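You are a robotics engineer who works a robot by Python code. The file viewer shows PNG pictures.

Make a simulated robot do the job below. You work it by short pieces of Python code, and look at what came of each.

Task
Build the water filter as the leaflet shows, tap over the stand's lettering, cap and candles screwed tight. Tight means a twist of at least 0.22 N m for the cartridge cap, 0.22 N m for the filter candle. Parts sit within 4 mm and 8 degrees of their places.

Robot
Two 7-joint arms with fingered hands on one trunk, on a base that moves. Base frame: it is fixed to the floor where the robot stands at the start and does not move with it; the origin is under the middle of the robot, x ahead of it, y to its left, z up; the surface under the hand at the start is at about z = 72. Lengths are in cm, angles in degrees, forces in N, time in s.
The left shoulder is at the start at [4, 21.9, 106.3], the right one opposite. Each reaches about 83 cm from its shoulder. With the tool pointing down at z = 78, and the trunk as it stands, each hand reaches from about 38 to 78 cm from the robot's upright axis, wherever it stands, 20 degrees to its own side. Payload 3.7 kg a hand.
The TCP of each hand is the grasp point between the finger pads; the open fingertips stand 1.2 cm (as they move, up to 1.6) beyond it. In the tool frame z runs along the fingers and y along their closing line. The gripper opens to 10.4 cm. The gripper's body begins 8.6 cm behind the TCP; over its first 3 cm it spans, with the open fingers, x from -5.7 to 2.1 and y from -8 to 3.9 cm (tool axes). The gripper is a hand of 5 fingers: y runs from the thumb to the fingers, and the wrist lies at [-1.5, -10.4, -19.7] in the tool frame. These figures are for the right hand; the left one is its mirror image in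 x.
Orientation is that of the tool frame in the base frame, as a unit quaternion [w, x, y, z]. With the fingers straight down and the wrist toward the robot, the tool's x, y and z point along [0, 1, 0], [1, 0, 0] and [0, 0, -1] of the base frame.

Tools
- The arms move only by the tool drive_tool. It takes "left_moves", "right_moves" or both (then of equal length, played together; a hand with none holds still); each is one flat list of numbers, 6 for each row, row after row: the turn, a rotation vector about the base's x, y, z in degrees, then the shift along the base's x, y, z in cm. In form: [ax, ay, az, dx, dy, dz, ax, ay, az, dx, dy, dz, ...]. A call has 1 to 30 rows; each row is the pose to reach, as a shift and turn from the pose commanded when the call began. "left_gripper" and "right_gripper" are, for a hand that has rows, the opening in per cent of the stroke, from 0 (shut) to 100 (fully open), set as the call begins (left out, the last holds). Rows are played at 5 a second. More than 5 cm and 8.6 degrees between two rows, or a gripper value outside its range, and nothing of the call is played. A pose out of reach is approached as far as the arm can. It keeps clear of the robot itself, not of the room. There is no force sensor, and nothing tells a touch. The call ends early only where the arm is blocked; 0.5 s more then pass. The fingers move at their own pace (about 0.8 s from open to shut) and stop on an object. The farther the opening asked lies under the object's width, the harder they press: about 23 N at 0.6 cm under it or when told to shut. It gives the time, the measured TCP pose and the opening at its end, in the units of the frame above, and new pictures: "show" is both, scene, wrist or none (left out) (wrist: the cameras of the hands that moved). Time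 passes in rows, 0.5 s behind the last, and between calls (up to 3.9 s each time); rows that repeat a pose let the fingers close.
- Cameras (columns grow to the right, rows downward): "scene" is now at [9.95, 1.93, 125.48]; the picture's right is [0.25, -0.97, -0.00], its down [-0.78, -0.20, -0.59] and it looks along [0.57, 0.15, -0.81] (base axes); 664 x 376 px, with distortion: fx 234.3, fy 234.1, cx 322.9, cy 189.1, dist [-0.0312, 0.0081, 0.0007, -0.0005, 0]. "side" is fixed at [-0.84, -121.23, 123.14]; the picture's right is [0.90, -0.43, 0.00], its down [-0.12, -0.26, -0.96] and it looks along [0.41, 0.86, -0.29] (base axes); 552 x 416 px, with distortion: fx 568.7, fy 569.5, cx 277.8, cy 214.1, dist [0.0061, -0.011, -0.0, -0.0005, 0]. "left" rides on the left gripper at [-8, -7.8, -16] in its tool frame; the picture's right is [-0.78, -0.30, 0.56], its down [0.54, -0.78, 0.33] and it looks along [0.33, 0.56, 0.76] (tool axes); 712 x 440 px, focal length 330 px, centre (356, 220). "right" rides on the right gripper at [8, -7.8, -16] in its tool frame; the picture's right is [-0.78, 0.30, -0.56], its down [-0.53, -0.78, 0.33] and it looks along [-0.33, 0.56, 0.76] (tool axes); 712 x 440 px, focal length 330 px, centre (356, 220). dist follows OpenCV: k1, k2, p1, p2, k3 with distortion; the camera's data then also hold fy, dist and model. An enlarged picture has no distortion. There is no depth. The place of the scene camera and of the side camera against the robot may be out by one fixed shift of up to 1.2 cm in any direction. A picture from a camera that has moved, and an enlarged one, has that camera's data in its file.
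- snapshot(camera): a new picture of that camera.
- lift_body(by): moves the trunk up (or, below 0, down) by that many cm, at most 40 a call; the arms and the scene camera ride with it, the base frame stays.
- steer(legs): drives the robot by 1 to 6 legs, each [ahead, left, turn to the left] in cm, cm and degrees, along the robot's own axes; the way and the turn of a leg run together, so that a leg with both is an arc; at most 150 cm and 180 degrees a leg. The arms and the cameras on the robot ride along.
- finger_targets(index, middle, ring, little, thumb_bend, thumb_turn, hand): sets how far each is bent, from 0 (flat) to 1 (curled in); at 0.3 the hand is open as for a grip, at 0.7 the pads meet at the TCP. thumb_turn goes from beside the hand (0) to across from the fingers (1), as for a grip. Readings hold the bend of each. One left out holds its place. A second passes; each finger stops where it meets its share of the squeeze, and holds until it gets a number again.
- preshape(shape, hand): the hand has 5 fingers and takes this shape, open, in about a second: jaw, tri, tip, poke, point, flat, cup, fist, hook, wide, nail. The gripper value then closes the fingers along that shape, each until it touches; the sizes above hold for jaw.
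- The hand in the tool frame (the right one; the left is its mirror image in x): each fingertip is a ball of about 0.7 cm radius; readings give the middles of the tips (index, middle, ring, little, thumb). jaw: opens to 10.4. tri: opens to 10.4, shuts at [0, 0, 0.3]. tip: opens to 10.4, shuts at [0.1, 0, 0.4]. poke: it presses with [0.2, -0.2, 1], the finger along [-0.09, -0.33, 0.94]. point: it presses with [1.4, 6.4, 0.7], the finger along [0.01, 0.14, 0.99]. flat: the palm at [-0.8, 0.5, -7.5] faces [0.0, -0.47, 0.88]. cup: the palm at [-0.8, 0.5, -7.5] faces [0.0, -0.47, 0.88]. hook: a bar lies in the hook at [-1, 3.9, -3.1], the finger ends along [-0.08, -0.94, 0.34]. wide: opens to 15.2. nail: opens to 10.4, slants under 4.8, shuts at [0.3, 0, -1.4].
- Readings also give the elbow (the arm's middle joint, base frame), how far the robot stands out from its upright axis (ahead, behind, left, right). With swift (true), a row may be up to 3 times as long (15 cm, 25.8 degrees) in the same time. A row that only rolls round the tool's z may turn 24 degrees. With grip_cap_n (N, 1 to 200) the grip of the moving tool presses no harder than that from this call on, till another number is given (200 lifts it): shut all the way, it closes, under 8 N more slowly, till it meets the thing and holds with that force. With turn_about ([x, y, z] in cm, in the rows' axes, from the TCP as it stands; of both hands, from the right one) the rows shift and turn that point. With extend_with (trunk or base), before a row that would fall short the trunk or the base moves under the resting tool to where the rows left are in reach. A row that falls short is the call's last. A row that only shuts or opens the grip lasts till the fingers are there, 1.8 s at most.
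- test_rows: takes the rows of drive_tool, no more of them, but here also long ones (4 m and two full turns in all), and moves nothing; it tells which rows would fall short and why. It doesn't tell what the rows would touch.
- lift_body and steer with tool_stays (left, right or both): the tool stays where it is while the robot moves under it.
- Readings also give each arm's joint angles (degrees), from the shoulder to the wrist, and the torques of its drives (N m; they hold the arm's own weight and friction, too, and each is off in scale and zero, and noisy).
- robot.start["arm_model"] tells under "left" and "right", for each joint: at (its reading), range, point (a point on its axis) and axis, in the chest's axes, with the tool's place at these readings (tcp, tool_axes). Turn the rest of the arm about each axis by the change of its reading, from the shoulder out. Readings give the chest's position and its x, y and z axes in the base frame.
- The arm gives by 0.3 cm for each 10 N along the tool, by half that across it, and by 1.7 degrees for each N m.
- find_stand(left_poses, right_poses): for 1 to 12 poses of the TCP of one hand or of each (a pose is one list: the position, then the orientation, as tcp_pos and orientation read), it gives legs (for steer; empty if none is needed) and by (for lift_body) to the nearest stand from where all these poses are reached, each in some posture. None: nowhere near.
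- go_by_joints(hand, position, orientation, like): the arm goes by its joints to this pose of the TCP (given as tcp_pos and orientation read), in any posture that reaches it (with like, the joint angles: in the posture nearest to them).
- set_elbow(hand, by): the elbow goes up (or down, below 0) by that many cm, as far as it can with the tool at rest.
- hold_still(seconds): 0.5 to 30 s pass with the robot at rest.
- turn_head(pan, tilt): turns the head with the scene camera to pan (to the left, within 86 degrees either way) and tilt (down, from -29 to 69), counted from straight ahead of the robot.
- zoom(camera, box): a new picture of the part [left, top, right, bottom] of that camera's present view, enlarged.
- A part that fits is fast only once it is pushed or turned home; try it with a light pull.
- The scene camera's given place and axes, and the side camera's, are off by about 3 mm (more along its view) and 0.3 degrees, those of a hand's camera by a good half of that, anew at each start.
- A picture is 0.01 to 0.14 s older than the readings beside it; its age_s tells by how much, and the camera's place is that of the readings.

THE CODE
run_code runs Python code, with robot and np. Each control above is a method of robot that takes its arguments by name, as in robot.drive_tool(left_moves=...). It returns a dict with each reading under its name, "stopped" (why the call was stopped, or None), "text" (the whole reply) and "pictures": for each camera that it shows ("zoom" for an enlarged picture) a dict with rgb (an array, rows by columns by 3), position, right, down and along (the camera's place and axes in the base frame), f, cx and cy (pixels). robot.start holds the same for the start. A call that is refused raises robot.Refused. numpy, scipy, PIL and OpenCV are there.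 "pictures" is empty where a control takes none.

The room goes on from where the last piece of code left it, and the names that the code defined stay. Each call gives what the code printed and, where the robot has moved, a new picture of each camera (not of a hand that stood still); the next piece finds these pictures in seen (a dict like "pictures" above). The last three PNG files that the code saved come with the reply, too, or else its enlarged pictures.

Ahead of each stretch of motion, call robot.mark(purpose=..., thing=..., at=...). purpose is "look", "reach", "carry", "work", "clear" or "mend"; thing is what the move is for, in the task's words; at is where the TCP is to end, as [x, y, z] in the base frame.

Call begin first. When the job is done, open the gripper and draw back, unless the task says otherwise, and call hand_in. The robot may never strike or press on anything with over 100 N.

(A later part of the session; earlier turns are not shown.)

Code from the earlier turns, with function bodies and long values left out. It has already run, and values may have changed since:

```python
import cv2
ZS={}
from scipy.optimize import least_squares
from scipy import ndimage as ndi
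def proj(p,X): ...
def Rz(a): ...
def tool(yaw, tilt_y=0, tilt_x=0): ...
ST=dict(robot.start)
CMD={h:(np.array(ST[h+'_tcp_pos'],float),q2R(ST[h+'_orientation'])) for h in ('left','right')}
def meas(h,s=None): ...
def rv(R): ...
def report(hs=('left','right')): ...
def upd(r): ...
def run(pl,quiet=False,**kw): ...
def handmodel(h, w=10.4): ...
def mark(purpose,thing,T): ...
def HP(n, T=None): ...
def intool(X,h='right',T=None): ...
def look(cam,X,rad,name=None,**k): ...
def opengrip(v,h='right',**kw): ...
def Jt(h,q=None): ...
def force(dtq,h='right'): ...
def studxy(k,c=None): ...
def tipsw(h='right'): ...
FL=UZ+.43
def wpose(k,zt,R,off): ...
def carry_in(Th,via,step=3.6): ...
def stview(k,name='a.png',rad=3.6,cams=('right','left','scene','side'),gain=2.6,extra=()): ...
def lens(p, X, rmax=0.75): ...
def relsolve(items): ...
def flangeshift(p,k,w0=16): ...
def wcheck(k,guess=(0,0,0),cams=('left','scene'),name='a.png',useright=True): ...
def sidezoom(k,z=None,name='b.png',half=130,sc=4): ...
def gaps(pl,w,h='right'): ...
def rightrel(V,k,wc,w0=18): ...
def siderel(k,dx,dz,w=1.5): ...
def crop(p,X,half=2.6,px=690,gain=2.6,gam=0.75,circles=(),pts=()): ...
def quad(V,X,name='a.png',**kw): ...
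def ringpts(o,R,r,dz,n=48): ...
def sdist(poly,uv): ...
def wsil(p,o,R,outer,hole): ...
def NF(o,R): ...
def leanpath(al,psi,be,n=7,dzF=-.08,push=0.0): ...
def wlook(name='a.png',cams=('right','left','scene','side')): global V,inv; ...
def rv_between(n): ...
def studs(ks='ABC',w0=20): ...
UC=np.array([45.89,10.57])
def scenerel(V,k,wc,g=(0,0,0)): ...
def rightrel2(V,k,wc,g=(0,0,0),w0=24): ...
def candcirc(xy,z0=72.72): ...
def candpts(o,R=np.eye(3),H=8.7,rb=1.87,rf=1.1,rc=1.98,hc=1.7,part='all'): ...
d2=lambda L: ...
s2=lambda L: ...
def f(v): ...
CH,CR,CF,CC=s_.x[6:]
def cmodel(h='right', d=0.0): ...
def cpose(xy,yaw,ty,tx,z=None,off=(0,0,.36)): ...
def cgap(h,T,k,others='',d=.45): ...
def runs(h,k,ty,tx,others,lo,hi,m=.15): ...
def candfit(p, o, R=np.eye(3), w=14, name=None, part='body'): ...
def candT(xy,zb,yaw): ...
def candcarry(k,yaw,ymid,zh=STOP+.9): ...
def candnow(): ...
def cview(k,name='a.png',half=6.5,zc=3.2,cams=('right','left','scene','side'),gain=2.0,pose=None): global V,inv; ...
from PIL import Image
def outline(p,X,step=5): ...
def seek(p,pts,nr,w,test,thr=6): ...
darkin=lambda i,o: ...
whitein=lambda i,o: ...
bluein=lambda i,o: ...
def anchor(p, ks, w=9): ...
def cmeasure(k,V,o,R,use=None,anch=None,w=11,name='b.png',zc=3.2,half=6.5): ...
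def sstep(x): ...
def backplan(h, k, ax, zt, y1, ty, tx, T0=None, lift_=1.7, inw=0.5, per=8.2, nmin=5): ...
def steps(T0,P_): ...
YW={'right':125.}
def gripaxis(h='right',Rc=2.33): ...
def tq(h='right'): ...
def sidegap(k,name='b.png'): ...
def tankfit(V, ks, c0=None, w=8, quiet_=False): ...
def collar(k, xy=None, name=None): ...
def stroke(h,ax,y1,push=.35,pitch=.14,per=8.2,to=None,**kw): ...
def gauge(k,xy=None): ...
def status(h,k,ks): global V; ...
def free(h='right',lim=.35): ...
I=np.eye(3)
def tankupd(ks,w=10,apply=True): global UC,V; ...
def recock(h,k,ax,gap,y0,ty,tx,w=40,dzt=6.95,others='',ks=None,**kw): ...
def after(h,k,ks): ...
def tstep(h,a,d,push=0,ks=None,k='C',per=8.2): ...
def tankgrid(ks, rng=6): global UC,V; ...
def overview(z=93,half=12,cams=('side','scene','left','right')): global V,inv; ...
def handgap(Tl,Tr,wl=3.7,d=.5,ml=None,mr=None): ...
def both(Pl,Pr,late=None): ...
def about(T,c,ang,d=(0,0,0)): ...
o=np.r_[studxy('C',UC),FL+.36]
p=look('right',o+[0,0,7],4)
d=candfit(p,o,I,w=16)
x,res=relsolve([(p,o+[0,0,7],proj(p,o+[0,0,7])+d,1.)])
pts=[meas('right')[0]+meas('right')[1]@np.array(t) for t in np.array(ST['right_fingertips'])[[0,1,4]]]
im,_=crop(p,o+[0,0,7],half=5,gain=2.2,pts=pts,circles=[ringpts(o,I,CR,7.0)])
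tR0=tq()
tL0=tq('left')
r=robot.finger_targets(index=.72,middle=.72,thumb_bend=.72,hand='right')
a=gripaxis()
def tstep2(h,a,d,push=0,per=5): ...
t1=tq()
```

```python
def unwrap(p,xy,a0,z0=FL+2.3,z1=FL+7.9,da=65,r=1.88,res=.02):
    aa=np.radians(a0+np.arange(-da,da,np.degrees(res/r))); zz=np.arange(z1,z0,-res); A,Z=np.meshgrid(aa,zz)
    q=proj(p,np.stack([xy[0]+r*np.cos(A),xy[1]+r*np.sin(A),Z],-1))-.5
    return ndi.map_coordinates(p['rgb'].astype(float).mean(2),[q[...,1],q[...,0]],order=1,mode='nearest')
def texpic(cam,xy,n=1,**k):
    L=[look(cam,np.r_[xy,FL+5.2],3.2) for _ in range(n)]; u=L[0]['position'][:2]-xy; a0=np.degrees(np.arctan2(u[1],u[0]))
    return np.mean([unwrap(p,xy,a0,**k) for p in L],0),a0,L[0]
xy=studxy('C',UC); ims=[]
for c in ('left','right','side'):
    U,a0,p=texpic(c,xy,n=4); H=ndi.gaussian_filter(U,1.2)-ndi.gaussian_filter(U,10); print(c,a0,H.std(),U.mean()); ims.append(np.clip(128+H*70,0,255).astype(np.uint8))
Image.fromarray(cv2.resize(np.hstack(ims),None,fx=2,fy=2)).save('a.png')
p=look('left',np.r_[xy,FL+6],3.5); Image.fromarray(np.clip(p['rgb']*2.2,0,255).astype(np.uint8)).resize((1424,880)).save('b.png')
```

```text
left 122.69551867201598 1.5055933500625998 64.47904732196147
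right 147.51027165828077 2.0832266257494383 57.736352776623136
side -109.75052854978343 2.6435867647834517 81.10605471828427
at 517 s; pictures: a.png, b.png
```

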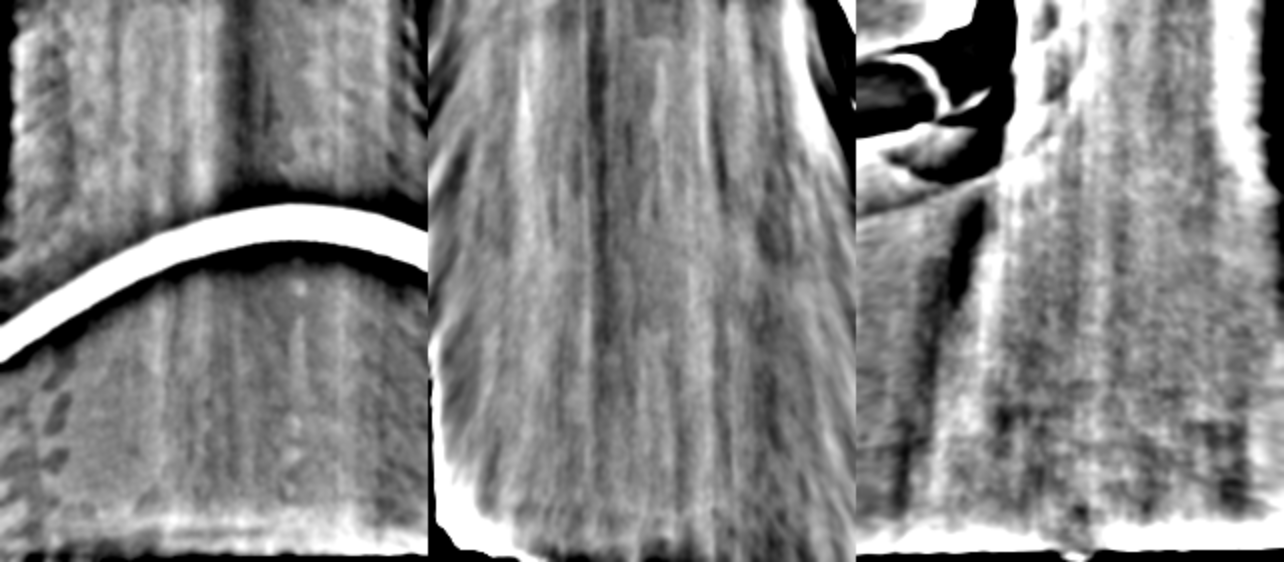

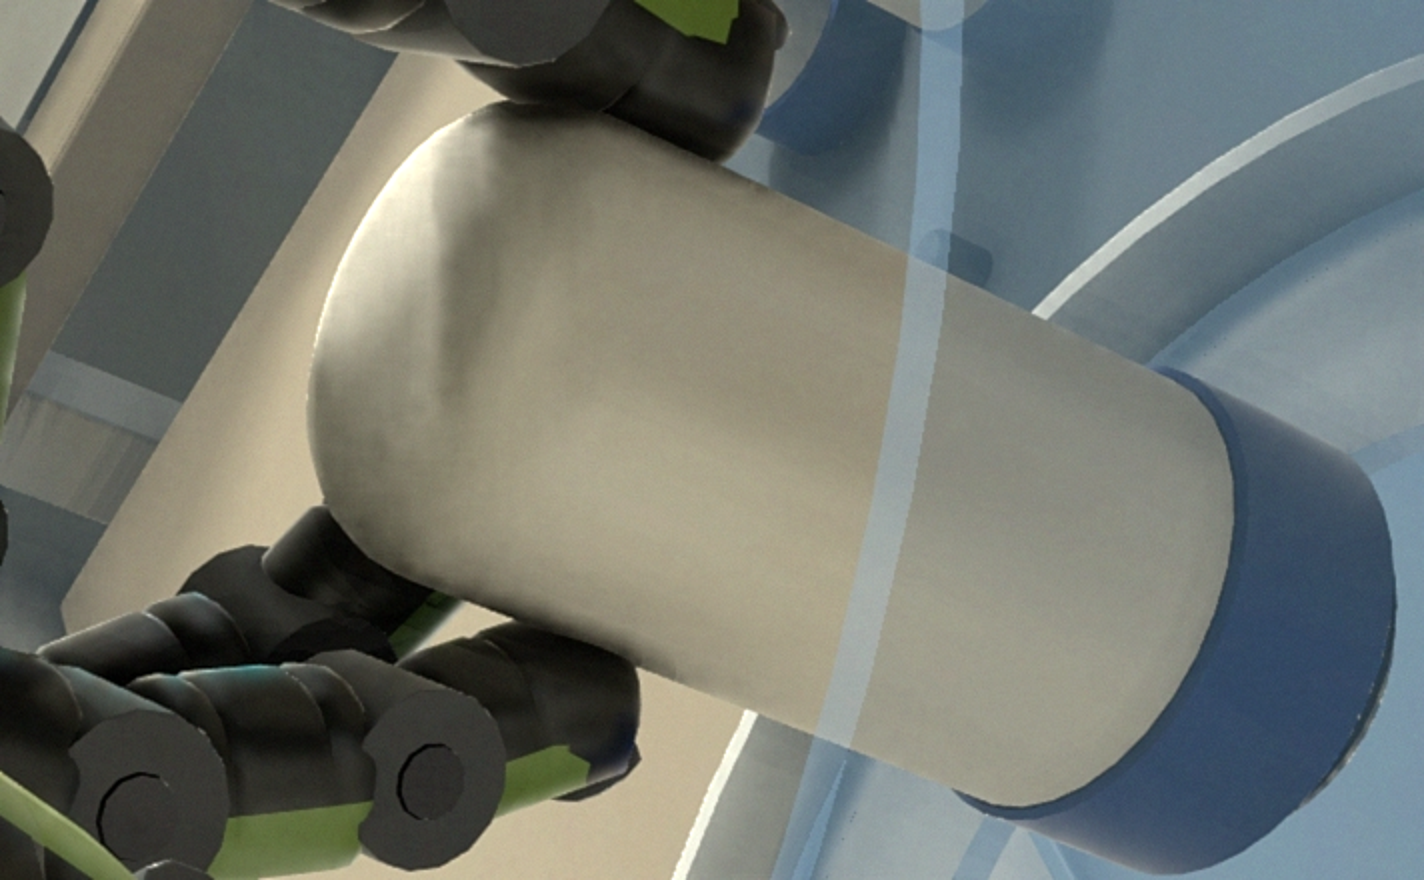

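```python
def tqs(n=2):
    L=[(tq('right'),tq('left'))]
    for i in range(n): upd(robot.hold_still(seconds=.5)); L.append((tq('right'),tq('left')))
    L=np.array(L); return L
TX=[texpic('left',xy,n=4),texpic('right',xy,n=4)]
A_=tqs(2); print(A_[:,0].round(2)); print(np.array(ST['right_fingertips'])[[0,1,4]].tolist(),ST['right_bend']); report(['right'])
opengrip(40); print(np.array(ST['right_fingertips'])[[0,1,4]].tolist(),ST['right_bend'])
B_=tqs(1); print(B_[:,0].round(2)); print(np.array(ST['right_fingertips'])[[0,1,4]].tolist(),ST['right_bend']); report(['right'])
d=A_.mean(0)-B_.mean(0); print(d.round(2)); print(force(d[0]),'|',force(d[1],'left')); print(Jt('right').round(3))
Image.new('RGB',(8,8)).save('n.png')
```

```text
[[14.57  0.94  5.18 -0.06 -0.67 -0.27  0.08]
 [15.11  0.28  4.83 -0.74 -0.54 -0.21  0.04]
 [15.14  0.76  5.1  -0.87 -0.5  -0.19  0.08]]
[[0.89, 2.31, 0.58], [-1.17, 1.44, 0.35], [0.13, -2.49, 0.45]] [0.56, 0.65, 0.95, 0.96, 0.63, 1.0]
t 517.6 stopped None base [  1.83   1.21  -0.3  122.83]
  right tcp [45.1   5.77 97.1 ] err [-0.03  0.07  0.07] rot err [ 0.23 -0.31 -0.04] w 3.33 q [83, 12, -91, 103, 55, -83, 61] elb [37, -26, 119]
[[0.72, 2.87, 0.32], [-0.91, 2.76, 0.36], [0.1, -2.99, 0.27]] [0.53, 0.54, 0.95, 0.96, 0.54, 1.0]
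[[16.22 -0.63  5.9   0.06 -0.57  0.2   0.04]
 [15.96 -0.43  6.   -0.23 -0.58  0.15 -0.03]]
[[0.8, 2.85, 0.33], [-0.91, 2.76, 0.36], [0.0, -2.9, 0.36]] [0.54, 0.54, 0.95, 0.96, 0.54, 1.0]
t 519.3 stopped None base [  1.84   1.21  -0.3  122.83]
  right tcp [45.17  5.73 96.99] err [ 0.04  0.03 -0.04] rot err [-0.03 -0.31 -0.18] w 4.13 q [83, 12, -91, 103, 55, -83, 61] elb [37, -26, 119]
[[-1.15  1.19 -0.91 -0.47  0.01 -0.4   0.06]
 [ 0.44  0.94  0.18 -0.04  0.1  -0.13 -0.04]]
F [ 0.7 -1.6 -2.6] T [ 0.07 -0.02 -0.12] (+-0.07 on Tz) | F [-1.2  2.1  1.5] T [-0.09  0.   -0.12] (+-0.14 on Tz)
[[ 0.26 -0.    0.4  -0.01 -1.    0.  ]
 [ 0.26 -0.42 -0.03 -0.12 -0.   -0.99]
 [ 0.09  0.2   0.34  0.97 -0.22 -0.12]
 [-0.32  0.11  0.04  0.12  0.01  0.99]
 [-0.21 -0.   -0.07 -0.01  1.   -0.01]
 [-0.01  0.22  0.02  0.88  0.02  0.47]
 [-0.01  0.04  0.    0.46  0.12 -0.88]]
at 519 s; pictures: scene, right, side, n.png
```

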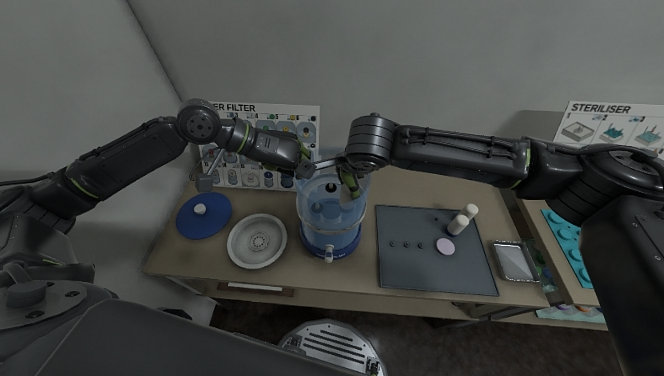

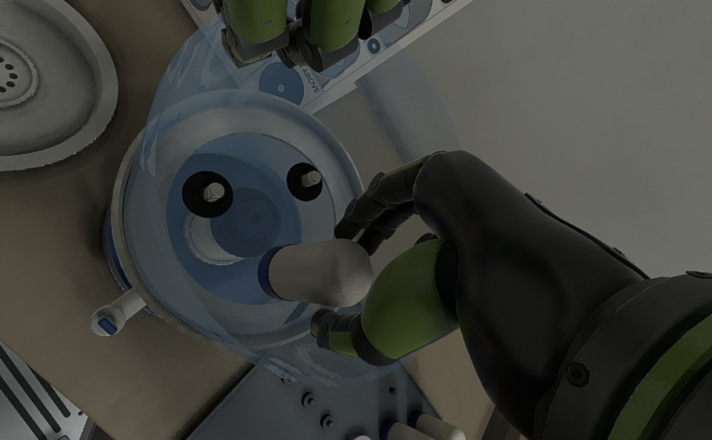

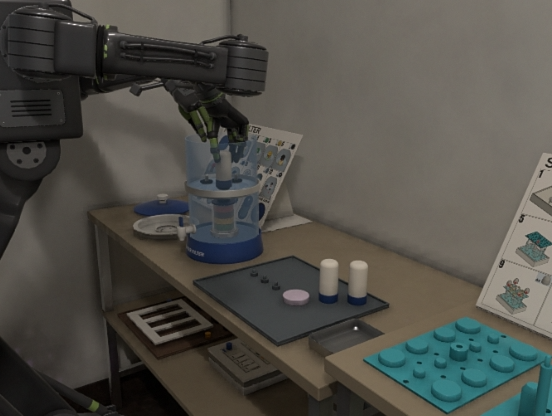

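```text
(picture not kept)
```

```python
keys=[k for k in ZS if k.endswith('_x')][-140:]
for k in keys:
    if k[0] in 'rl':
        z=ZS[k]; print(k,round(float(z['f'])),np.round(z['position'],1).tolist(),end=' | ')
Image.new('RGB',(8,8)).save('n.png')
```

```text
l394_x 1390 [33.6, 39.0, 119.4] | l400_x 1312 [33.6, 39.0, 119.4] | r401_x 748 [42.9, 17.8, 113.5] | r403_x 744 [43.0, 17.8, 113.4] | l411_x 721 [33.7, 39.0, 119.3] | r412_x 378 [43.3, 17.4, 113.3] | r415_x 734 [43.3, 17.4, 113.3] | l418_x 1309 [33.7, 39.0, 119.3] | l424_x 1307 [33.7, 39.0, 119.3] | l431_x 1304 [33.7, 39.0, 119.3] | l437_x 1305 [33.7, 39.0, 119.3] | r449_x 712 [37.7, 15.2, 112.8] | r452_x 712 [37.7, 15.2, 112.8] | l456_x 725 [33.7, 39.0, 119.4] | r457_x 396 [37.7, 15.2, 112.8] | l464_x 726 [33.6, 39.1, 119.4] | r465_x 383 [40.2, 16.8, 112.6] | l470_x 722 [33.7, 38.9, 119.4] | r471_x 380 [40.5, 16.8, 112.6] | l476_x 827 [33.7, 38.9, 119.4] | l480_x 481 [34.0, 30.1, 110.8] | r481_x 380 [33.6, 7.0, 113.1] | l483_x 882 [34.0, 30.1, 110.8] | l487_x 482 [34.0, 30.1, 110.8] | r488_x 378 [33.6, 7.0, 113.0] | l490_x 887 [30.6, 27.9, 110.9] | l494_x 486 [30.6, 27.9, 110.9] | r495_x 379 [33.6, 6.6, 112.9] | r496_x 1062 [33.6, 6.6, 112.9] | l498_x 887 [30.6, 27.8, 110.8] | l503_x 485 [30.6, 27.8, 110.8] | r504_x 367 [34.3, 9.6, 113.1] | l506_x 887 [30.6, 27.9, 110.8] | l511_x 486 [30.6, 27.9, 110.8] | r512_x 350 [35.8, 12.3, 113.1] | l513_x 1980 [30.6, 27.9, 110.8] | l514_x 1980 [30.6, 27.9, 110.8] | l515_x 1980 [30.6, 27.9, 110.8] | l516_x 1980 [30.6, 27.9, 110.8] | r517_x 1442 [35.8, 12.3, 113.1] | r518_x 1442 [35.8, 12.3, 113.1] | r519_x 1442 [35.8, 12.3, 113.1] | r520_x 1442 [35.8, 12.3, 113.1] | l525_x 1835 [30.6, 27.9, 110.8] | l526_x 1980 [30.6, 27.9, 110.8] | l527_x 1980 [30.6, 27.9, 110.8] | l528_x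 1980 [30.6, 27.9, 110.8] | l529_x 1980 [30.6, 27.9, 110.8] | r530_x 1442 [35.8, 12.3, 113.1] | r531_x 1442 [35.8, 12.3, 113.1] | r532_x 1442 [35.8, 12.3, 113.1] | r533_x 1442 [35.8, 12.3, 113.1] |
at 519 s; pictures: n.png
```

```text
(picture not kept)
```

```python
import matplotlib; matplotlib.use('Agg'); import matplotlib.pyplot as plt
def refit(p,xy):
    # shift the picture's centre so that the model sits on the candle
    o=np.r_[xy,FL+.36]; e=seek(p,*outline(p,candpts(o,I,CH,CR,CF,CC,part='body'),3),max(6,p['f']/90),lambda i,o_:np.abs(i.sum(1)-o_.sum(1))>8,4)
    M=proj(p,candpts(o,I,CH,CR,CF,CC,part='body')); s=least_squares(lambda v:sdist(M+v,e),[0,0],loss='cauchy',f_scale=1.); q=dict(p); q['cx']=p['cx']+s.x[0]; q['cy']=p['cy']+s.x[1]; return q
def streak(ps,xy,zr,a0=None):
    p=ps[0]; u=p['position'][:2]-xy; a0=np.degrees(np.arctan2(u[1],u[0])) if a0 is None else a0; q0=refit(p,xy); U=0
    for p in ps:
        q=dict(p); q['cx'],q['cy']=q0['cx'],q0['cy']; U=U+unwrap(q,xy,a0,z0=zr[0],z1=zr[1],da=60,res=.0164)/len(ps)
    H=np.log(U+1); H=ndi.gaussian_filter1d(H,1.0,axis=1)-ndi.gaussian_filter1d(H,7,axis=1); pr=np.median(H,0); return a0+np.arange(-60,60,np.degrees(.0164/1.88))[:len(pr)],pr,H
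fig,axs=plt.subplots(2,1,figsize=(14,9)); LP=[]
for i,(ks,x_) in enumerate([(['l490_x'],(44.62,6.08)),(['l498_x'],(44.75,6.07)),(['l506_x'],(44.72,6.05)),(['l%d_x'%j for j in range(513,517)],(44.72,6.05))]):
    A,pr,H=streak([HP(k) for k in ks],np.array(x_),(FL+2.4,FL+7.8),a0=122.); axs[0].plot(A,pr+i*.012,label=ks[0]); LP.append(pr)
axs[0].set_ylim(-.015,.05); axs[0].legend()
def xc(a,b,m=80):
    a=np.clip(a,-.008,.008)[15:-15]; b=np.clip(b,-.008,.008)[15:-15]; out=[]
    for s in range(-m,m+1):
        x,y=(a[s:],b[:len(b)-s]) if s>=0 else (a[:s],b[-s:]); out.append(np.corrcoef(x,y)[0,1])
    return np.arange(-m,m+1)*.5,np.array(out)
for i,j in ((0,1),(1,2),(0,2),(2,3)):
    s,c=xc(LP[i],LP[j]); axs[1].plot(s,c,label='%d-%d'%(i,j)); print(i,j,'clockwise',s[np.argmax(c)],c.max().round(2))
axs[1].legend(); plt.savefig('a.png',dpi=80); plt.close()
```

```text
Traceback (most recent call last):
  File "code219", line 1, in <module>
    import matplotlib; matplotlib.use('Agg'); import matplotlib.pyplot as plt
    ^^^^^^^^^^^^^^^^^
ModuleNotFoundError: No module named 'matplotlib'
at 519 s; pictures: none, as the robot has not moved
```

```python
def refit(p,xy):
    o=np.r_[xy,FL+.36]; e=seek(p,*outline(p,candpts(o,I,CH,CR,CF,CC,part='body'),3),max(6,p['f']/90),lambda i,o_:np.abs(i.sum(1)-o_.sum(1))>8,4)
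    M=proj(p,candpts(o,I,CH,CR,CF,CC,part='body')); s=least_squares(lambda v:sdist(M+v,e),[0,0],loss='cauchy',f_scale=1.); q=dict(p); q['cx']=p['cx']+s.x[0]; q['cy']=p['cy']+s.x[1]; return q
def streak(ps,xy,zr,a0=None):
    p=ps[0]; u=p['position'][:2]-xy; a0=np.degrees(np.arctan2(u[1],u[0])) if a0 is None else a0; q0=refit(p,xy); U=0
    for p in ps:
        q=dict(p); q['cx'],q['cy']=q0['cx'],q0['cy']; U=U+unwrap(q,xy,a0,z0=zr[0],z1=zr[1],da=60,res=.0164)/len(ps)
    H=np.log(U+1); H=ndi.gaussian_filter1d(H,1.0,axis=1)-ndi.gaussian_filter1d(H,7,axis=1); pr=np.median(H,0); return pr,H
def xc(a,b,m=90):
    a=np.clip(a,-.006,.006)[15:-15]; b=np.clip(b,-.006,.006)[15:-15]; out=[]
    for s in range(-m,m+1):
        x,y=(a[s:],b[:len(b)-s]) if s>=0 else (a[:s],b[-s:]); out.append(np.corrcoef(x,y)[0,1])
    return np.arange(-m,m+1)*.5,np.array(out)
def peaks(s,c,n=3):
    i=[j for j in range(1,len(c)-1) if c[j]>c[j-1] and c[j]>c[j+1]]; i.sort(key=lambda j:-c[j]); return [(float(s[j]),round(float(c[j]),2)) for j in i[:n]]
LP=[];ims=[]
for i,(ks,x_) in enumerate([(['l490_x'],(44.62,6.08)),(['l498_x'],(44.75,6.07)),(['l506_x'],(44.72,6.05)),(['l%d_x'%j for j in range(513,517)],(44.72,6.05))]):
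    pr,H=streak([HP(k) for k in ks],np.array(x_),(FL+2.4,FL+7.8),a0=122.); LP.append(pr); ims.append(np.tile(np.clip(128+pr*12000,0,255),(40,1)))
for i,j in ((0,1),(1,2),(0,2),(2,3)): print(i,j,'clockwise',peaks(*xc(LP[i],LP[j])))
Image.fromarray(cv2.resize(np.vstack(ims).astype(np.uint8),None,fx=5,fy=3)).save('a.png')
```

```text
0 1 clockwise [(7.5, 0.56), (-0.5, 0.44), (24.5, 0.27)]
1 2 clockwise [(4.0, 0.52), (-11.5, 0.34), (-0.5, 0.31)]
0 2 clockwise [(-1.0, 0.35), (19.0, 0.33), (15.5, 0.31)]
2 3 clockwise [(0.5, 0.46), (36.0, 0.19), (-8.5, 0.03)]
at 519 s; pictures: a.png
```

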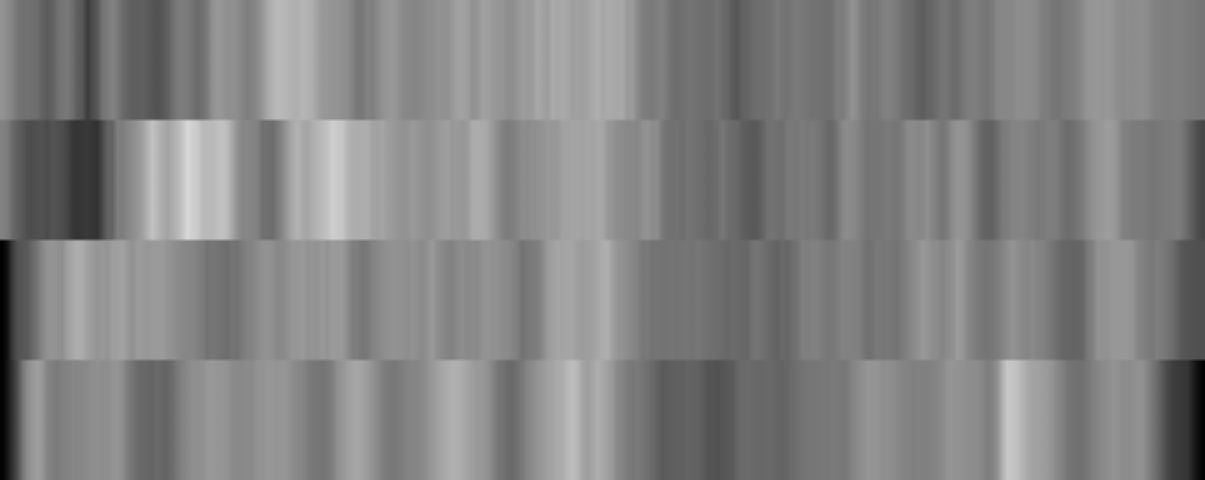

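```python
def topmap(ps,xy,zb=FL+.36,R=1.7,res=.01):
    q0=refit(ps[0],xy); g=np.arange(-R,R,res); Y,X=np.meshgrid(-g,-g); rho=np.hypot(X,Y); rr=np.clip(rho-(CR-CF),0,CF-1e-3); Z=zb+CH-CF+np.sqrt(CF**2-rr**2); U=0
    for p in ps:
        q=dict(p); q['cx'],q['cy']=q0['cx'],q0['cy']; uv=proj(q,np.stack([xy[0]+X,xy[1]+Y,Z],-1))-.5; U=U+ndi.map_coordinates(p['rgb'].astype(float).mean(2),[uv[...,1],uv[...,0]],order=1,mode='nearest')/len(ps)
    H=np.log(U+1); return ndi.gaussian_filter(H,1.8)-ndi.gaussian_filter(H,9)
Tb=cpose(np.array([45.19,5.85]),62,-8,10,FL+.36+6.95)
pn=[look('right',np.r_[xy,FL+8.6],2.2) for _ in range(4)]; pl_=[look('left',np.r_[xy,FL+8.6],2.2) for _ in range(4)]; ps_=[look('scene',np.r_[xy,FL+8.6],2.2) for _ in range(2)]
M=[topmap([HP('r496_x',Tb)],np.array([44.62,6.08])),topmap(pn,xy),topmap(pl_,xy)]
Image.fromarray(cv2.resize(np.hstack([np.clip(128+m*9000,0,255) for m in M]).astype(np.uint8),None,fx=1.4,fy=1.4)).save('a.png')
Image.fromarray(np.clip(pn[0]['rgb']*2.6,0,255).astype(np.uint8)).save('b.png')
```

```text
at 519 s; pictures: a.png, b.png
```

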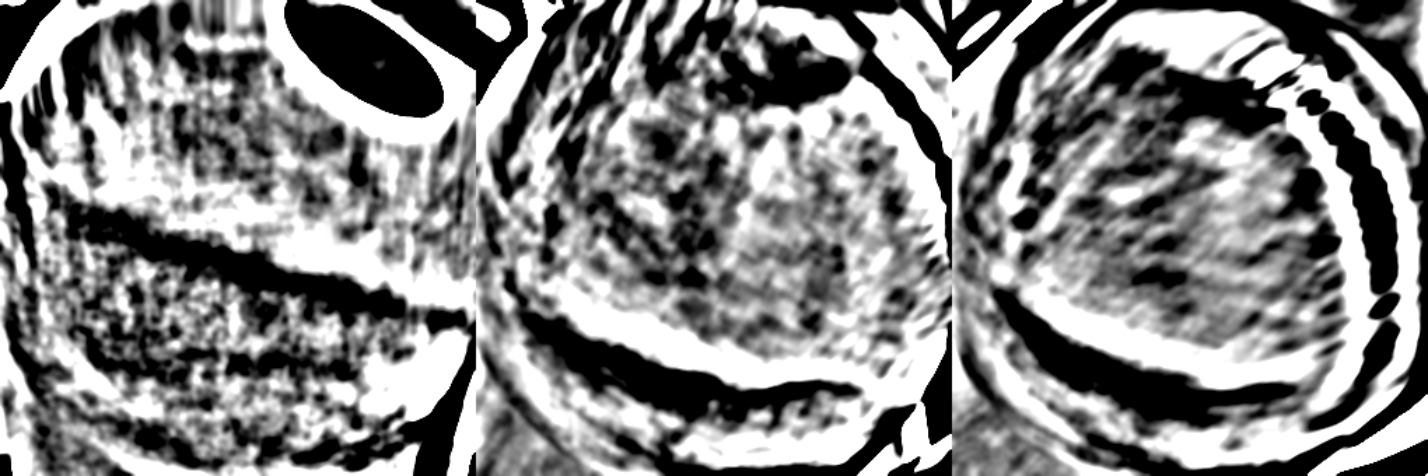

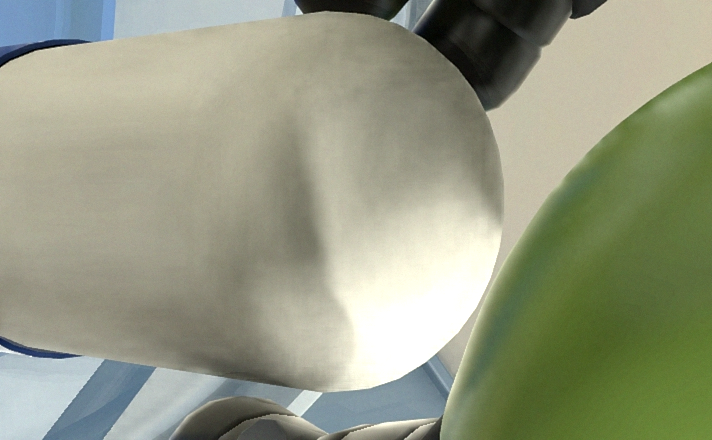

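```python
axC=studxy('C',UC)+[.08,-.05]
Pr=backplan('right','C',axC,FL+.36+6.9,42,-8,10,lift_=0,inw=0,nmin=3)
print([round(handgap(CMD['left'],cpose(axC,y,-8,10,96.8),wl=.4,d=0),1) for y in (42,30,20,10,0,-10)],[round(float(cgap('right',T,'C')),2) for T in Pr])
mark('work','filter candle',Pr[-1])
run({'right':Pr}); YW['right']=42
LOG=[]
def logit(tag,h='right'):
    o='left' if h=='right' else 'right'; p,R=meas(h); po,Ro=meas(o)
    LOG.append((tag,tq(h),Jt(h))); d=tq(h)-LOG[0][1]
    print(tag,'yaw',YW[h],'dtq',d.round(2),force(d,h)[:-15],'\n     tips',np.array(ST[h+'_fingertips'])[[0,1,4],:2].tolist(),'err(tool)',(CMD[h][1].T@(p-CMD[h][0])).round(2),'rz %.2f'%rv(R@CMD[h][1].T)[2],'holder err',(po-CMD[o][0]).round(2))
logit('open')
opengrip(0); logit('shut'); a=gripaxis(); print(a.round(2))
for i in range(2):
    stroke('right',a,YW['right']-7,push=.1 if i==0 else 0,per=7,quiet=True); logit('twist')
    if ST['right_fingertips'][4][0]<-.5: break
Image.new('RGB',(8,8)).save('n.png')
```

```text
[4.0, 4.7, 4.3, 2.9, 1.9, 1.1] [0.75, 0.64, 0.62]
t 520.3 stopped None base [  1.83   1.2   -0.3  122.92]
  right tcp [44.92  6.03 97.04] err [ 0.11 -0.05 -0.1 ] rot err [-0.23 -0.17 -0.28] w 4.13 q [84, 14, -92, 104, 57, -77, 50] elb [37, -27, 120]
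open yaw 42 dtq [0. 0. 0. 0. 0. 0. 0.] F [0. 0. 0.] T [0. 0. 0.] 
     tips [[0.8, 2.85], [-0.91, 2.76], [0.0, -2.9]] err(tool) [-0.1   0.07  0.11] rz -0.28 holder err [ 0.12  0.39 -0.05]
shut yaw 42 dtq [-0.04  0.63  0.18  0.23 -0.1   0.12 -0.07] F [ 0.3 -0.6  0.2] T [ 0.17 -0.01  0.13] 
     tips [[0.91, 2.27], [-0.95, 2.18], [0.05, -2.31]] err(tool) [-0.1   0.06  0.12] rz -0.38 holder err [ 0.12  0.38 -0.03]
[44.81  6.06  2.33]
twist yaw 35 dtq [-0.71  0.7  -0.69 -0.98 -0.26 -0.37 -0.07] F [ 2.  -0.7 -2.4] T [-0.09  0.01 -0.02] 
     tips [[0.92, 2.16], [-0.86, 2.1], [-0.31, -2.28]] err(tool) [ 0.06  0.   -0.01] rz 0.34 holder err [ 0.13  0.36 -0.06]
twist yaw 28 dtq [-1.    1.46 -1.18 -0.05 -0.02 -0.52  0.09] F [-0.1 -2.3 -2.5] T [ 0.11 -0.17 -0.16] 
     tips [[0.96, 2.13], [-0.82, 2.28], [-0.47, -2.22]] err(tool) [0.1  0.21 0.09] rz 0.37 holder err [ 0.16  0.37 -0.05]
at 523 s; pictures: scene, right, side, n.png
```

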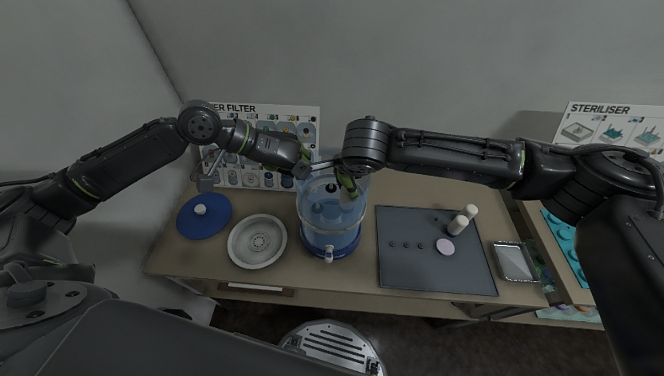

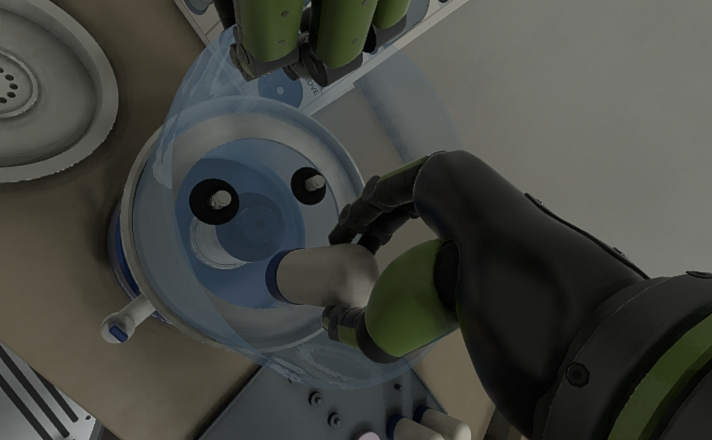

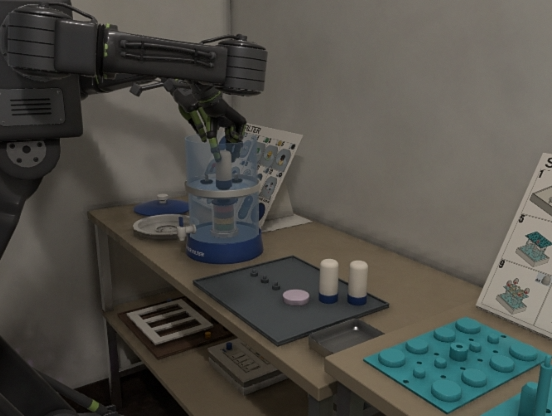

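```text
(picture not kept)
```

```python
T30=B_.mean(0)[0]
print('abs',(tq()-T30).round(2),force(tq()-T30))
def pivot(h,ang,sh,counter=.5):
    # turn clockwise about the candle and shift toward the fingers' drag; the holder answers
    o='left' if h=='right' else 'right'; T0=CMD[h]; a_=gripaxis(h); xd=Rz(-ang/2)@tool(YW[h])[:,0]; d=-xd*sh
    out={h:[],o:[]}; n=max(2,int(np.ceil(ang/5)))
    for t in np.arange(1,n+1)/n:
        out[h].append(about(T0,a_,-ang*t,d*t)); out[o].append((CMD[o][0]-d*t*counter,CMD[o][1]))
    YW[h]-=ang; return run(out,quiet=True)
pivot('right',6,.45,counter=.8); logit('pivot'); print('abs',(tq()-T30).round(2),force(tq()-T30))
tankgrid({'scene':'AB','left':'AB','side':'AB'}); overview(z=97)
```

```text
abs [-1.14  1.91 -0.99 -0.27  0.11 -0.48  0.1 ] F [ 0.2 -2.7 -2.3] T [ 0.21 -0.01 -0.13] (+-0.07 on Tz)
pivot yaw 22 dtq [-0.12  2.59 -2.08 -1.33 -0.33 -1.66  0.09] F [ 1.1 -5.4 -2.2] T [-0.18 -0.25 -0.45] 
     tips [[0.98, 2.24], [-0.93, 1.91], [-0.25, -2.31]] err(tool) [ 0.4  -0.16 -0.02] rz 0.51 holder err [ 0.17  0.07 -0.08]
abs [-0.26  3.04 -1.89 -1.56 -0.2  -1.62  0.1 ] F [ 1.4 -5.8 -2.1] T [-0.09 -0.09 -0.43] (+-0.07 on Tz)
  tank [45.71 10.55] B 14.8 studs {'A': [42.65, 13.58], 'B': [49.86, 11.65], 'C': [44.57, 6.4]}
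at 524 s; pictures: scene, right, side, a.png
```

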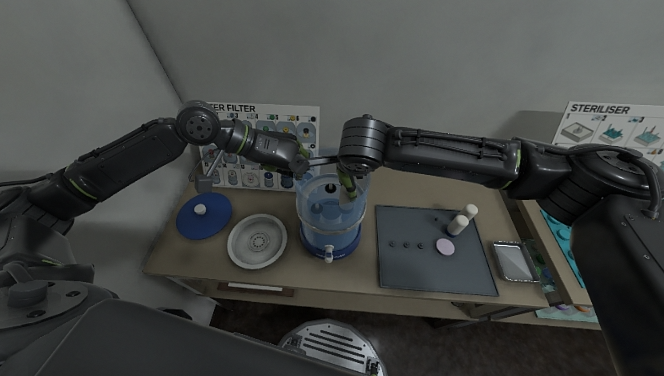

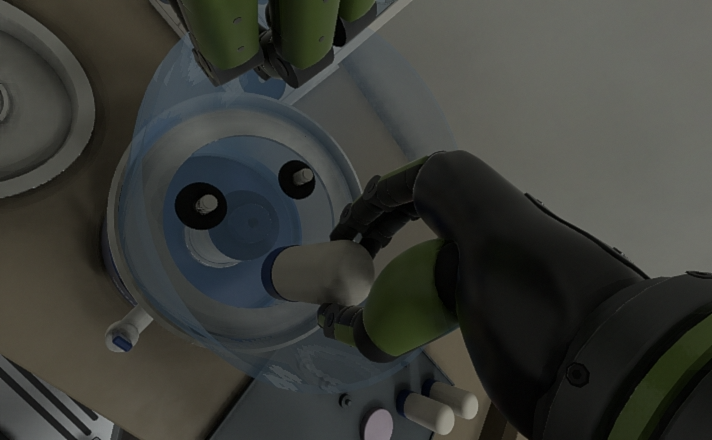

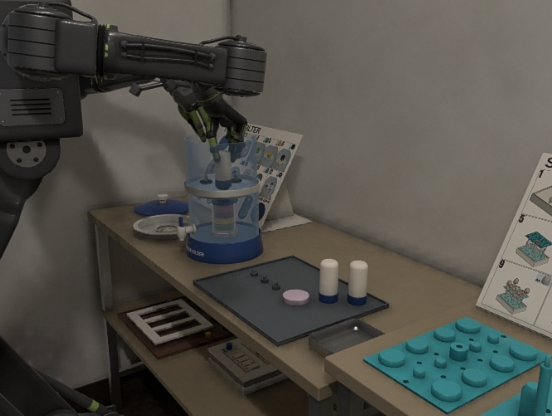

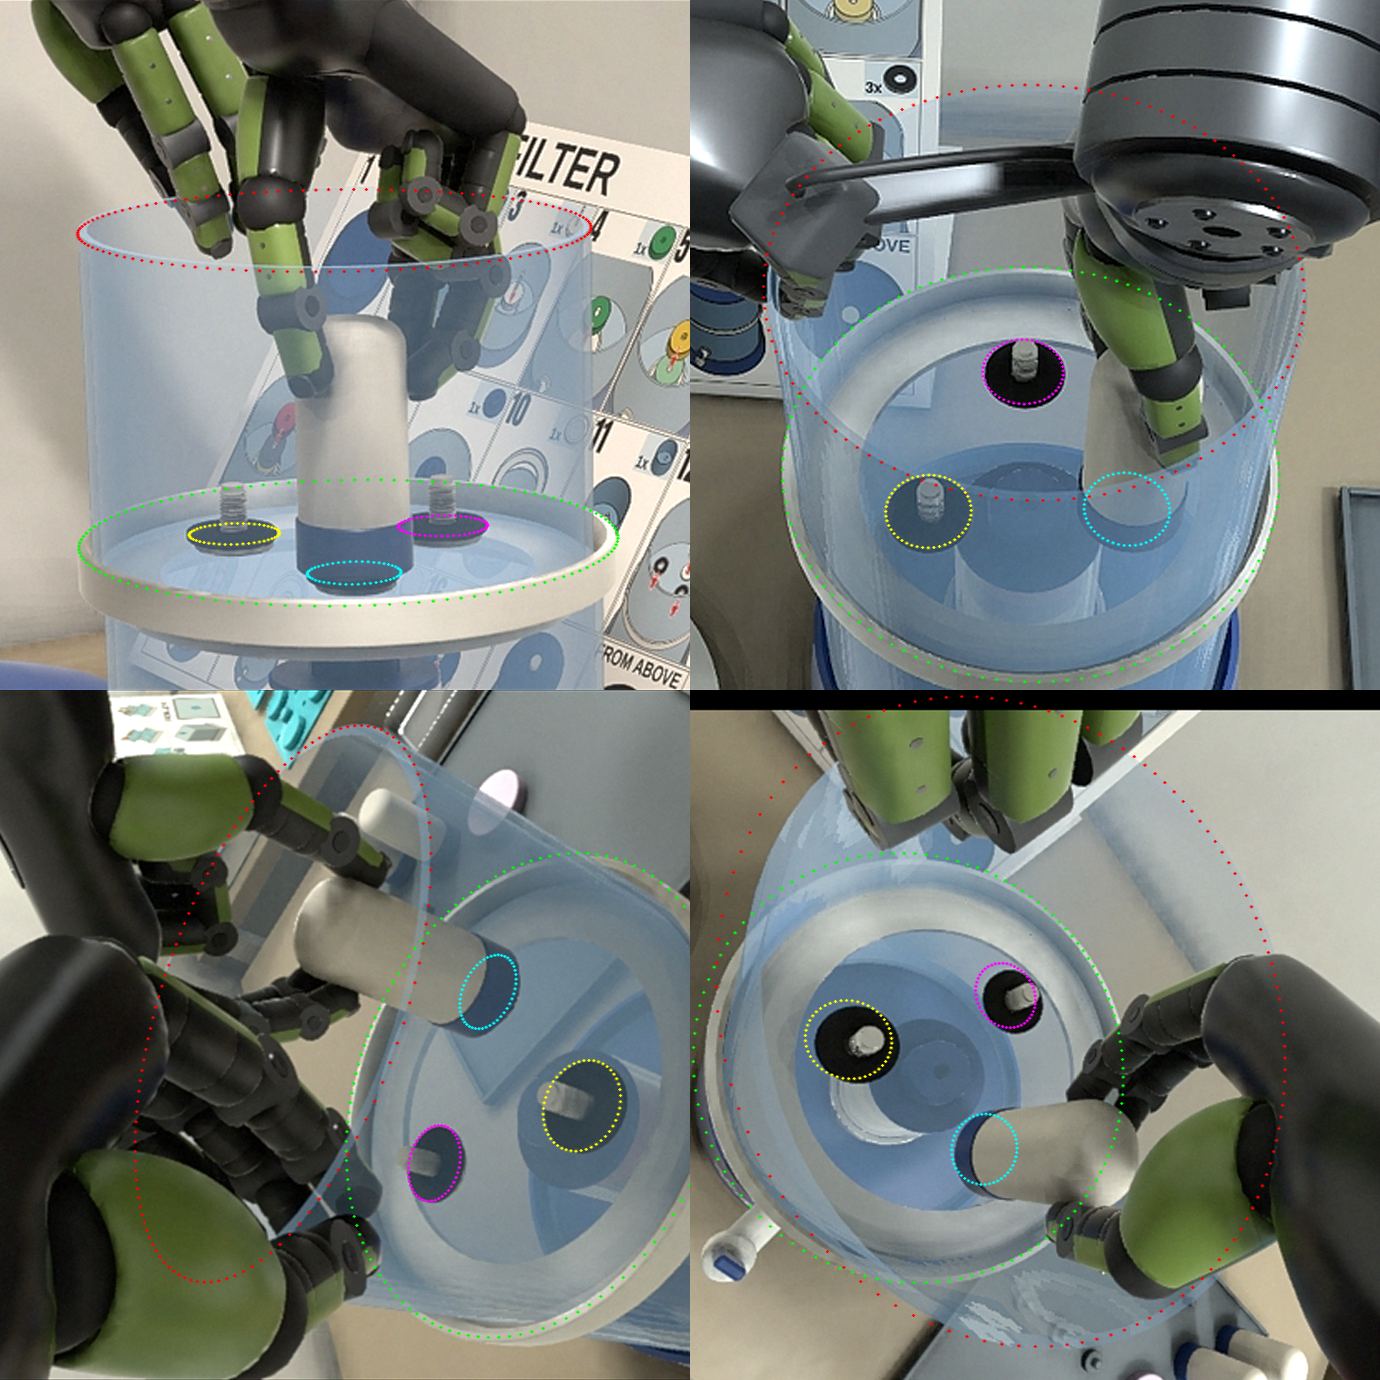

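```python
pivot('right',9,.6,counter=0); logit('pivot'); print('abs',(tq()-T30).round(2),force(tq()-T30)); report(['right'])
tankgrid({'scene':'AB','left':'AB','side':'AB'}); overview(z=97); print(Jt('right').round(4)[-2:])
```

```text
pivot yaw 13 dtq [-0.77  0.7  -1.6  -1.17 -0.36 -0.69  0.11] F [ 1.8 -1.1 -3.7] T [-0.25 -0.21 -0.3 ] 
     tips [[0.9, 2.37], [-0.97, 1.03], [0.34, -1.99]] err(tool) [ 0.14 -0.23 -0.12] rz 0.15 holder err [0.01 0.19 0.09]
abs [-0.91  1.15 -1.41 -1.4  -0.23 -0.66  0.12] F [ 2.1 -1.5 -3.7] T [-0.16 -0.05 -0.29] (+-0.07 on Tz)
t 525.2 stopped None base [  1.71   1.09  -0.3  122.95]
  right tcp [44.93  5.2  97.17] err [-0.24  0.11  0.13] rot err [ 0.02 -0.4   0.15] w 2.44 q [82, 10, -90, 102, 53, -92, 76] elb [37, -25, 119]
  tank [45.85 10.6 ] B 16.1 studs {'A': [42.73, 13.56], 'B': [49.98, 11.8], 'C': [44.81, 6.43]}
[[-0.01  0.22 -0.    0.88  0.03  0.48]
 [ 0.    0.04  0.    0.48 -0.02 -0.88]]
at 525 s; pictures: scene, right, side, a.png
```

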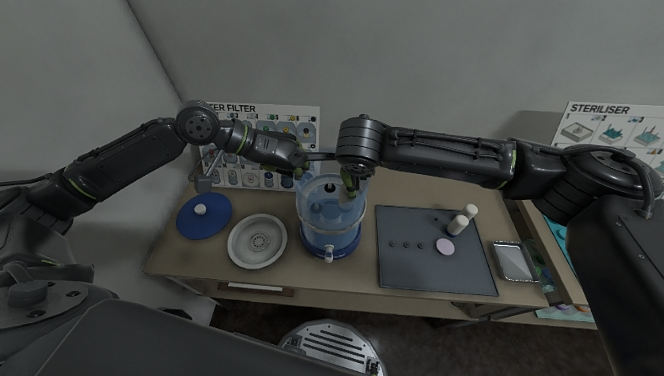

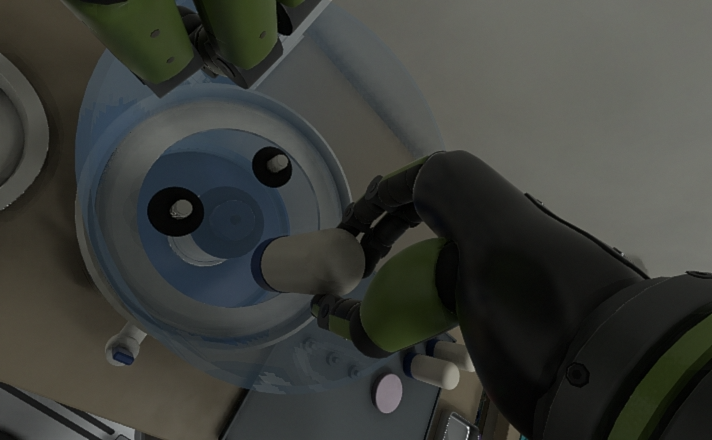

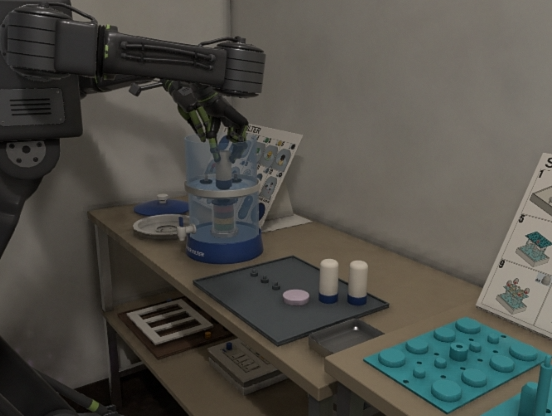

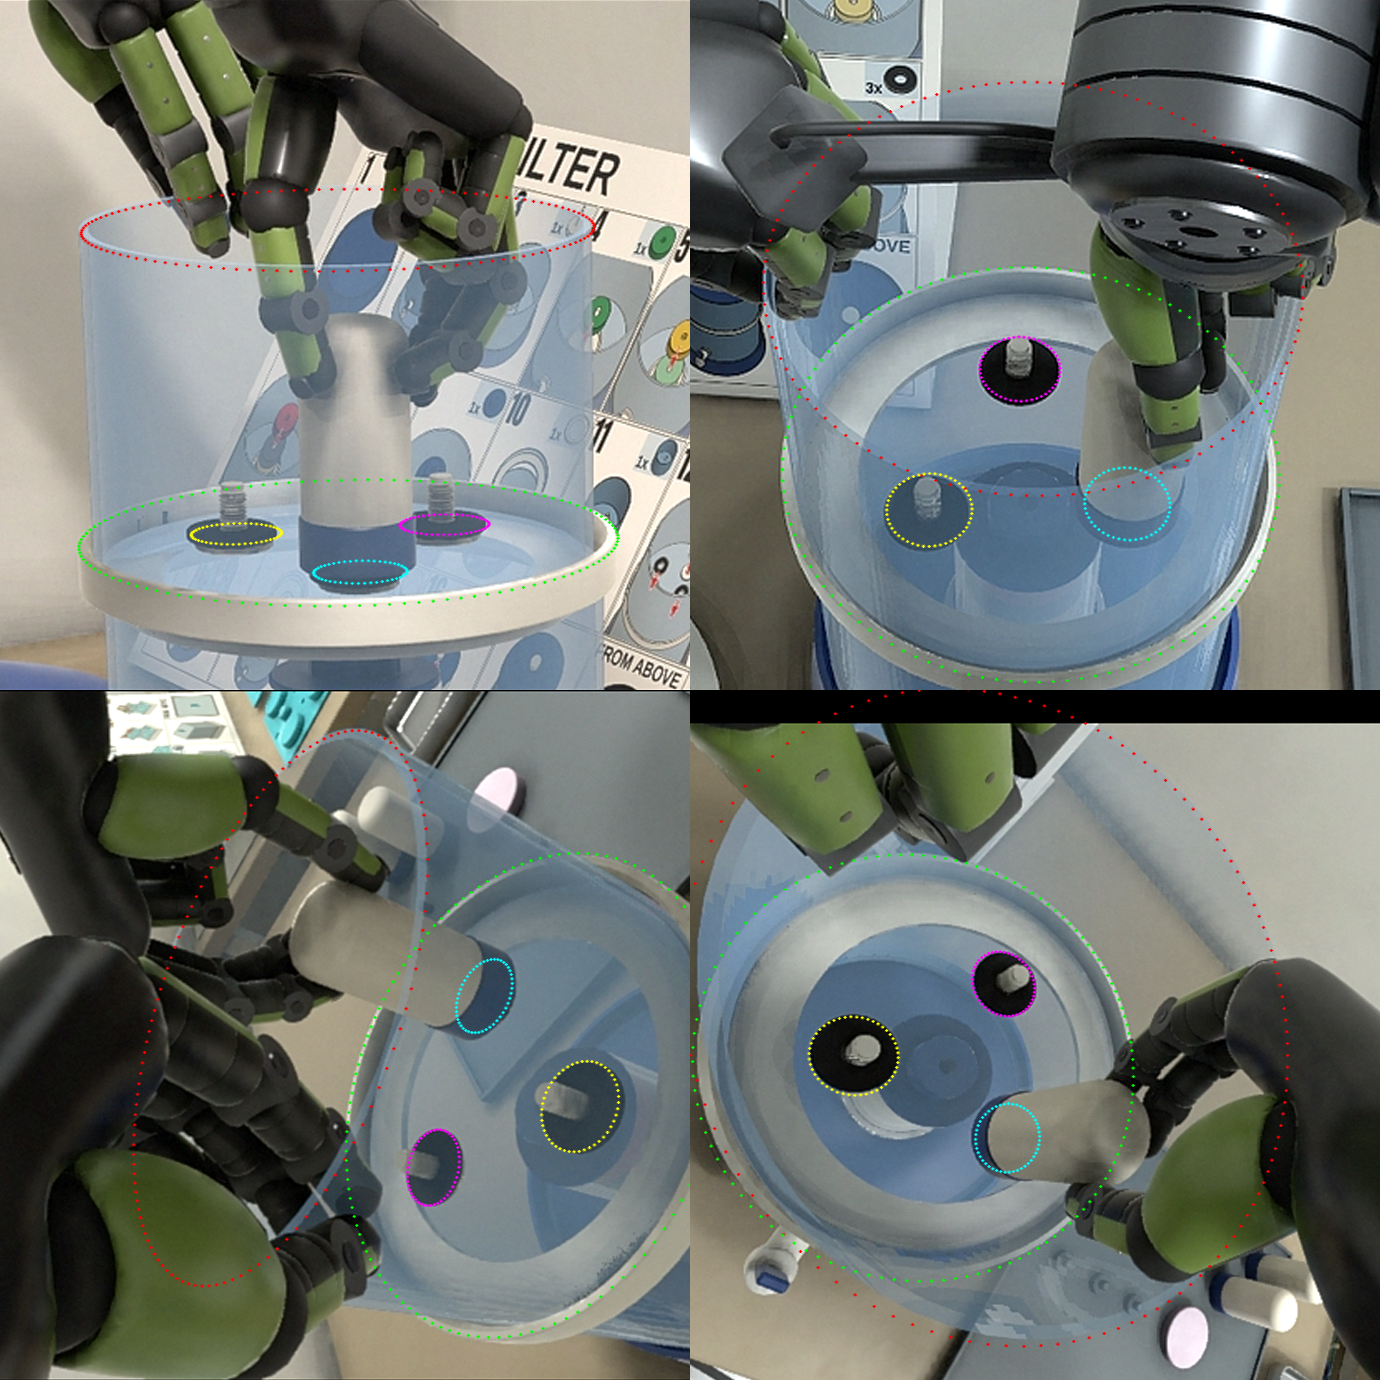

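```python
sB=studxy('B',UC); TLh=CMD['left']; ML=handmodel('left',.5)
def okyaw(h,k,xy,ty,tx,others,ys,To=None,Mo=None,zt=96.9):
    out=[]
    for y in ys:
        T=cpose(xy,y,ty,tx,zt); g0=cgap(h,T,k,others,d=.0); g1=cgap(h,T,k,others,d=.45)
        gh=9 if To is None else (handgap(To,T,ml=Mo,d=.3) if h=='right' else handgap(T,To,ml=cmodel('left',.3),mr=Mo))
        out.append((g0,g1,gh))
    return np.array(out)
ys=np.arange(180,-41,-5); res=[]
for ty in range(-30,11,4):
    for tx in range(-32,21,4):
        if np.hypot(ty,tx)>32: continue
        G=okyaw('right','B',sB,ty,tx,'C',ys,TLh,ML)
        for usel in (0,1):
            ok=(G[:,0]>.35)&((G[:,2]>.6)|(usel==0)); i=0
            while i<len(ys):
                if ok[i]:
                    j=i
                    while j+1<len(ys) and ok[j+1]: j+=1
                    a_,b_=i,j
                    while a_<b_ and G[a_,1]<.3: a_+=1
                    while b_>a_ and G[b_,1]<.15: b_-=1
                    res.append((usel,min(ys[a_],160)-max(ys[b_],-10),ty,tx,int(ys[a_]),int(ys[b_]))); i=j
                i+=1
for u in (0,1):
    r_=sorted([r for r in res if r[0]==u],key=lambda r:-r[1]+np.hypot(r[2],r[3])*1.0); print(u,[tuple(int(v) for v in r[1:]) for r in r_[:14]])
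    r_=sorted([r for r in res if r[0]==u and np.hypot(r[2],r[3])<17],key=lambda r:-r[1]); print('  small lean',[tuple(int(v) for v in r[1:]) for r in r_[:8]])
print(okyaw('right','B',sB,2,-1,'C',[155,150,145,140,135,130,125],TLh,ML,97.4).round(2))
Image.new('RGB',(8,8)).save('n.png')
```

```text
0 [(120, -18, -24, 110, -15), (115, -10, -24, 105, -40), (115, -14, -24, 105, -40), (100, -6, -24, 90, -40), (85, -22, -20, 120, 35), (65, -10, 4, 165, 95), (80, -26, 0, 160, 80), (70, -18, 0, 155, 85), (70, -18, 4, 165, 90), (65, -14, 0, 155, 90), (75, -2, -24, 65, -40), (65, -14, 4, 165, 95), (80, -30, 0, 160, 80), (60, -10, 0, 155, 95)]
  small lean [(65, -14, -8, 140, 75), (65, -14, 0, 155, 90), (65, -14, 4, 165, 95), (65, -10, 4, 165, 95), (60, -14, -4, 145, 85), (60, -14, 8, 175, 100), (60, -10, -4, 145, 85), (60, -10, 0, 155, 95)]
1 [(95, -10, -24, 105, 10), (90, -14, -24, 105, 15), (85, -6, -24, 90, 5), (85, -18, -24, 110, 25), (60, -10, 0, 155, 95), (60, -10, -4, 145, 85), (65, -14, -8, 140, 75), (75, -18, -20, 115, 40), (65, -14, -12, 130, 65), (70, -18, -16, 125, 55), (70, -14, -20, 115, 45), (60, -14, -4, 145, 85), (65, -14, -16, 120, 55), (65, -18, -12, 130, 65)]
  small lean [(65, -14, -8, 140, 75), (60, -14, -4, 145, 85), (60, -10, -4, 145, 85), (60, -10, 0, 155, 95), (55, -14, 0, 155, 100), (55, -10, -12, 125, 70), (55, -10, -8, 135, 80), (50, -6, -12, 125, 75)]
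[[0.29 0.03 0.44]
 [0.41 0.15 0.65]
 [0.31 0.29 0.79]
 [0.22 0.22 0.68]
 [0.17 0.17 0.65]
 [0.15 0.15 0.7 ]
 [0.14 0.14 0.82]]
at 525 s; pictures: n.png
```

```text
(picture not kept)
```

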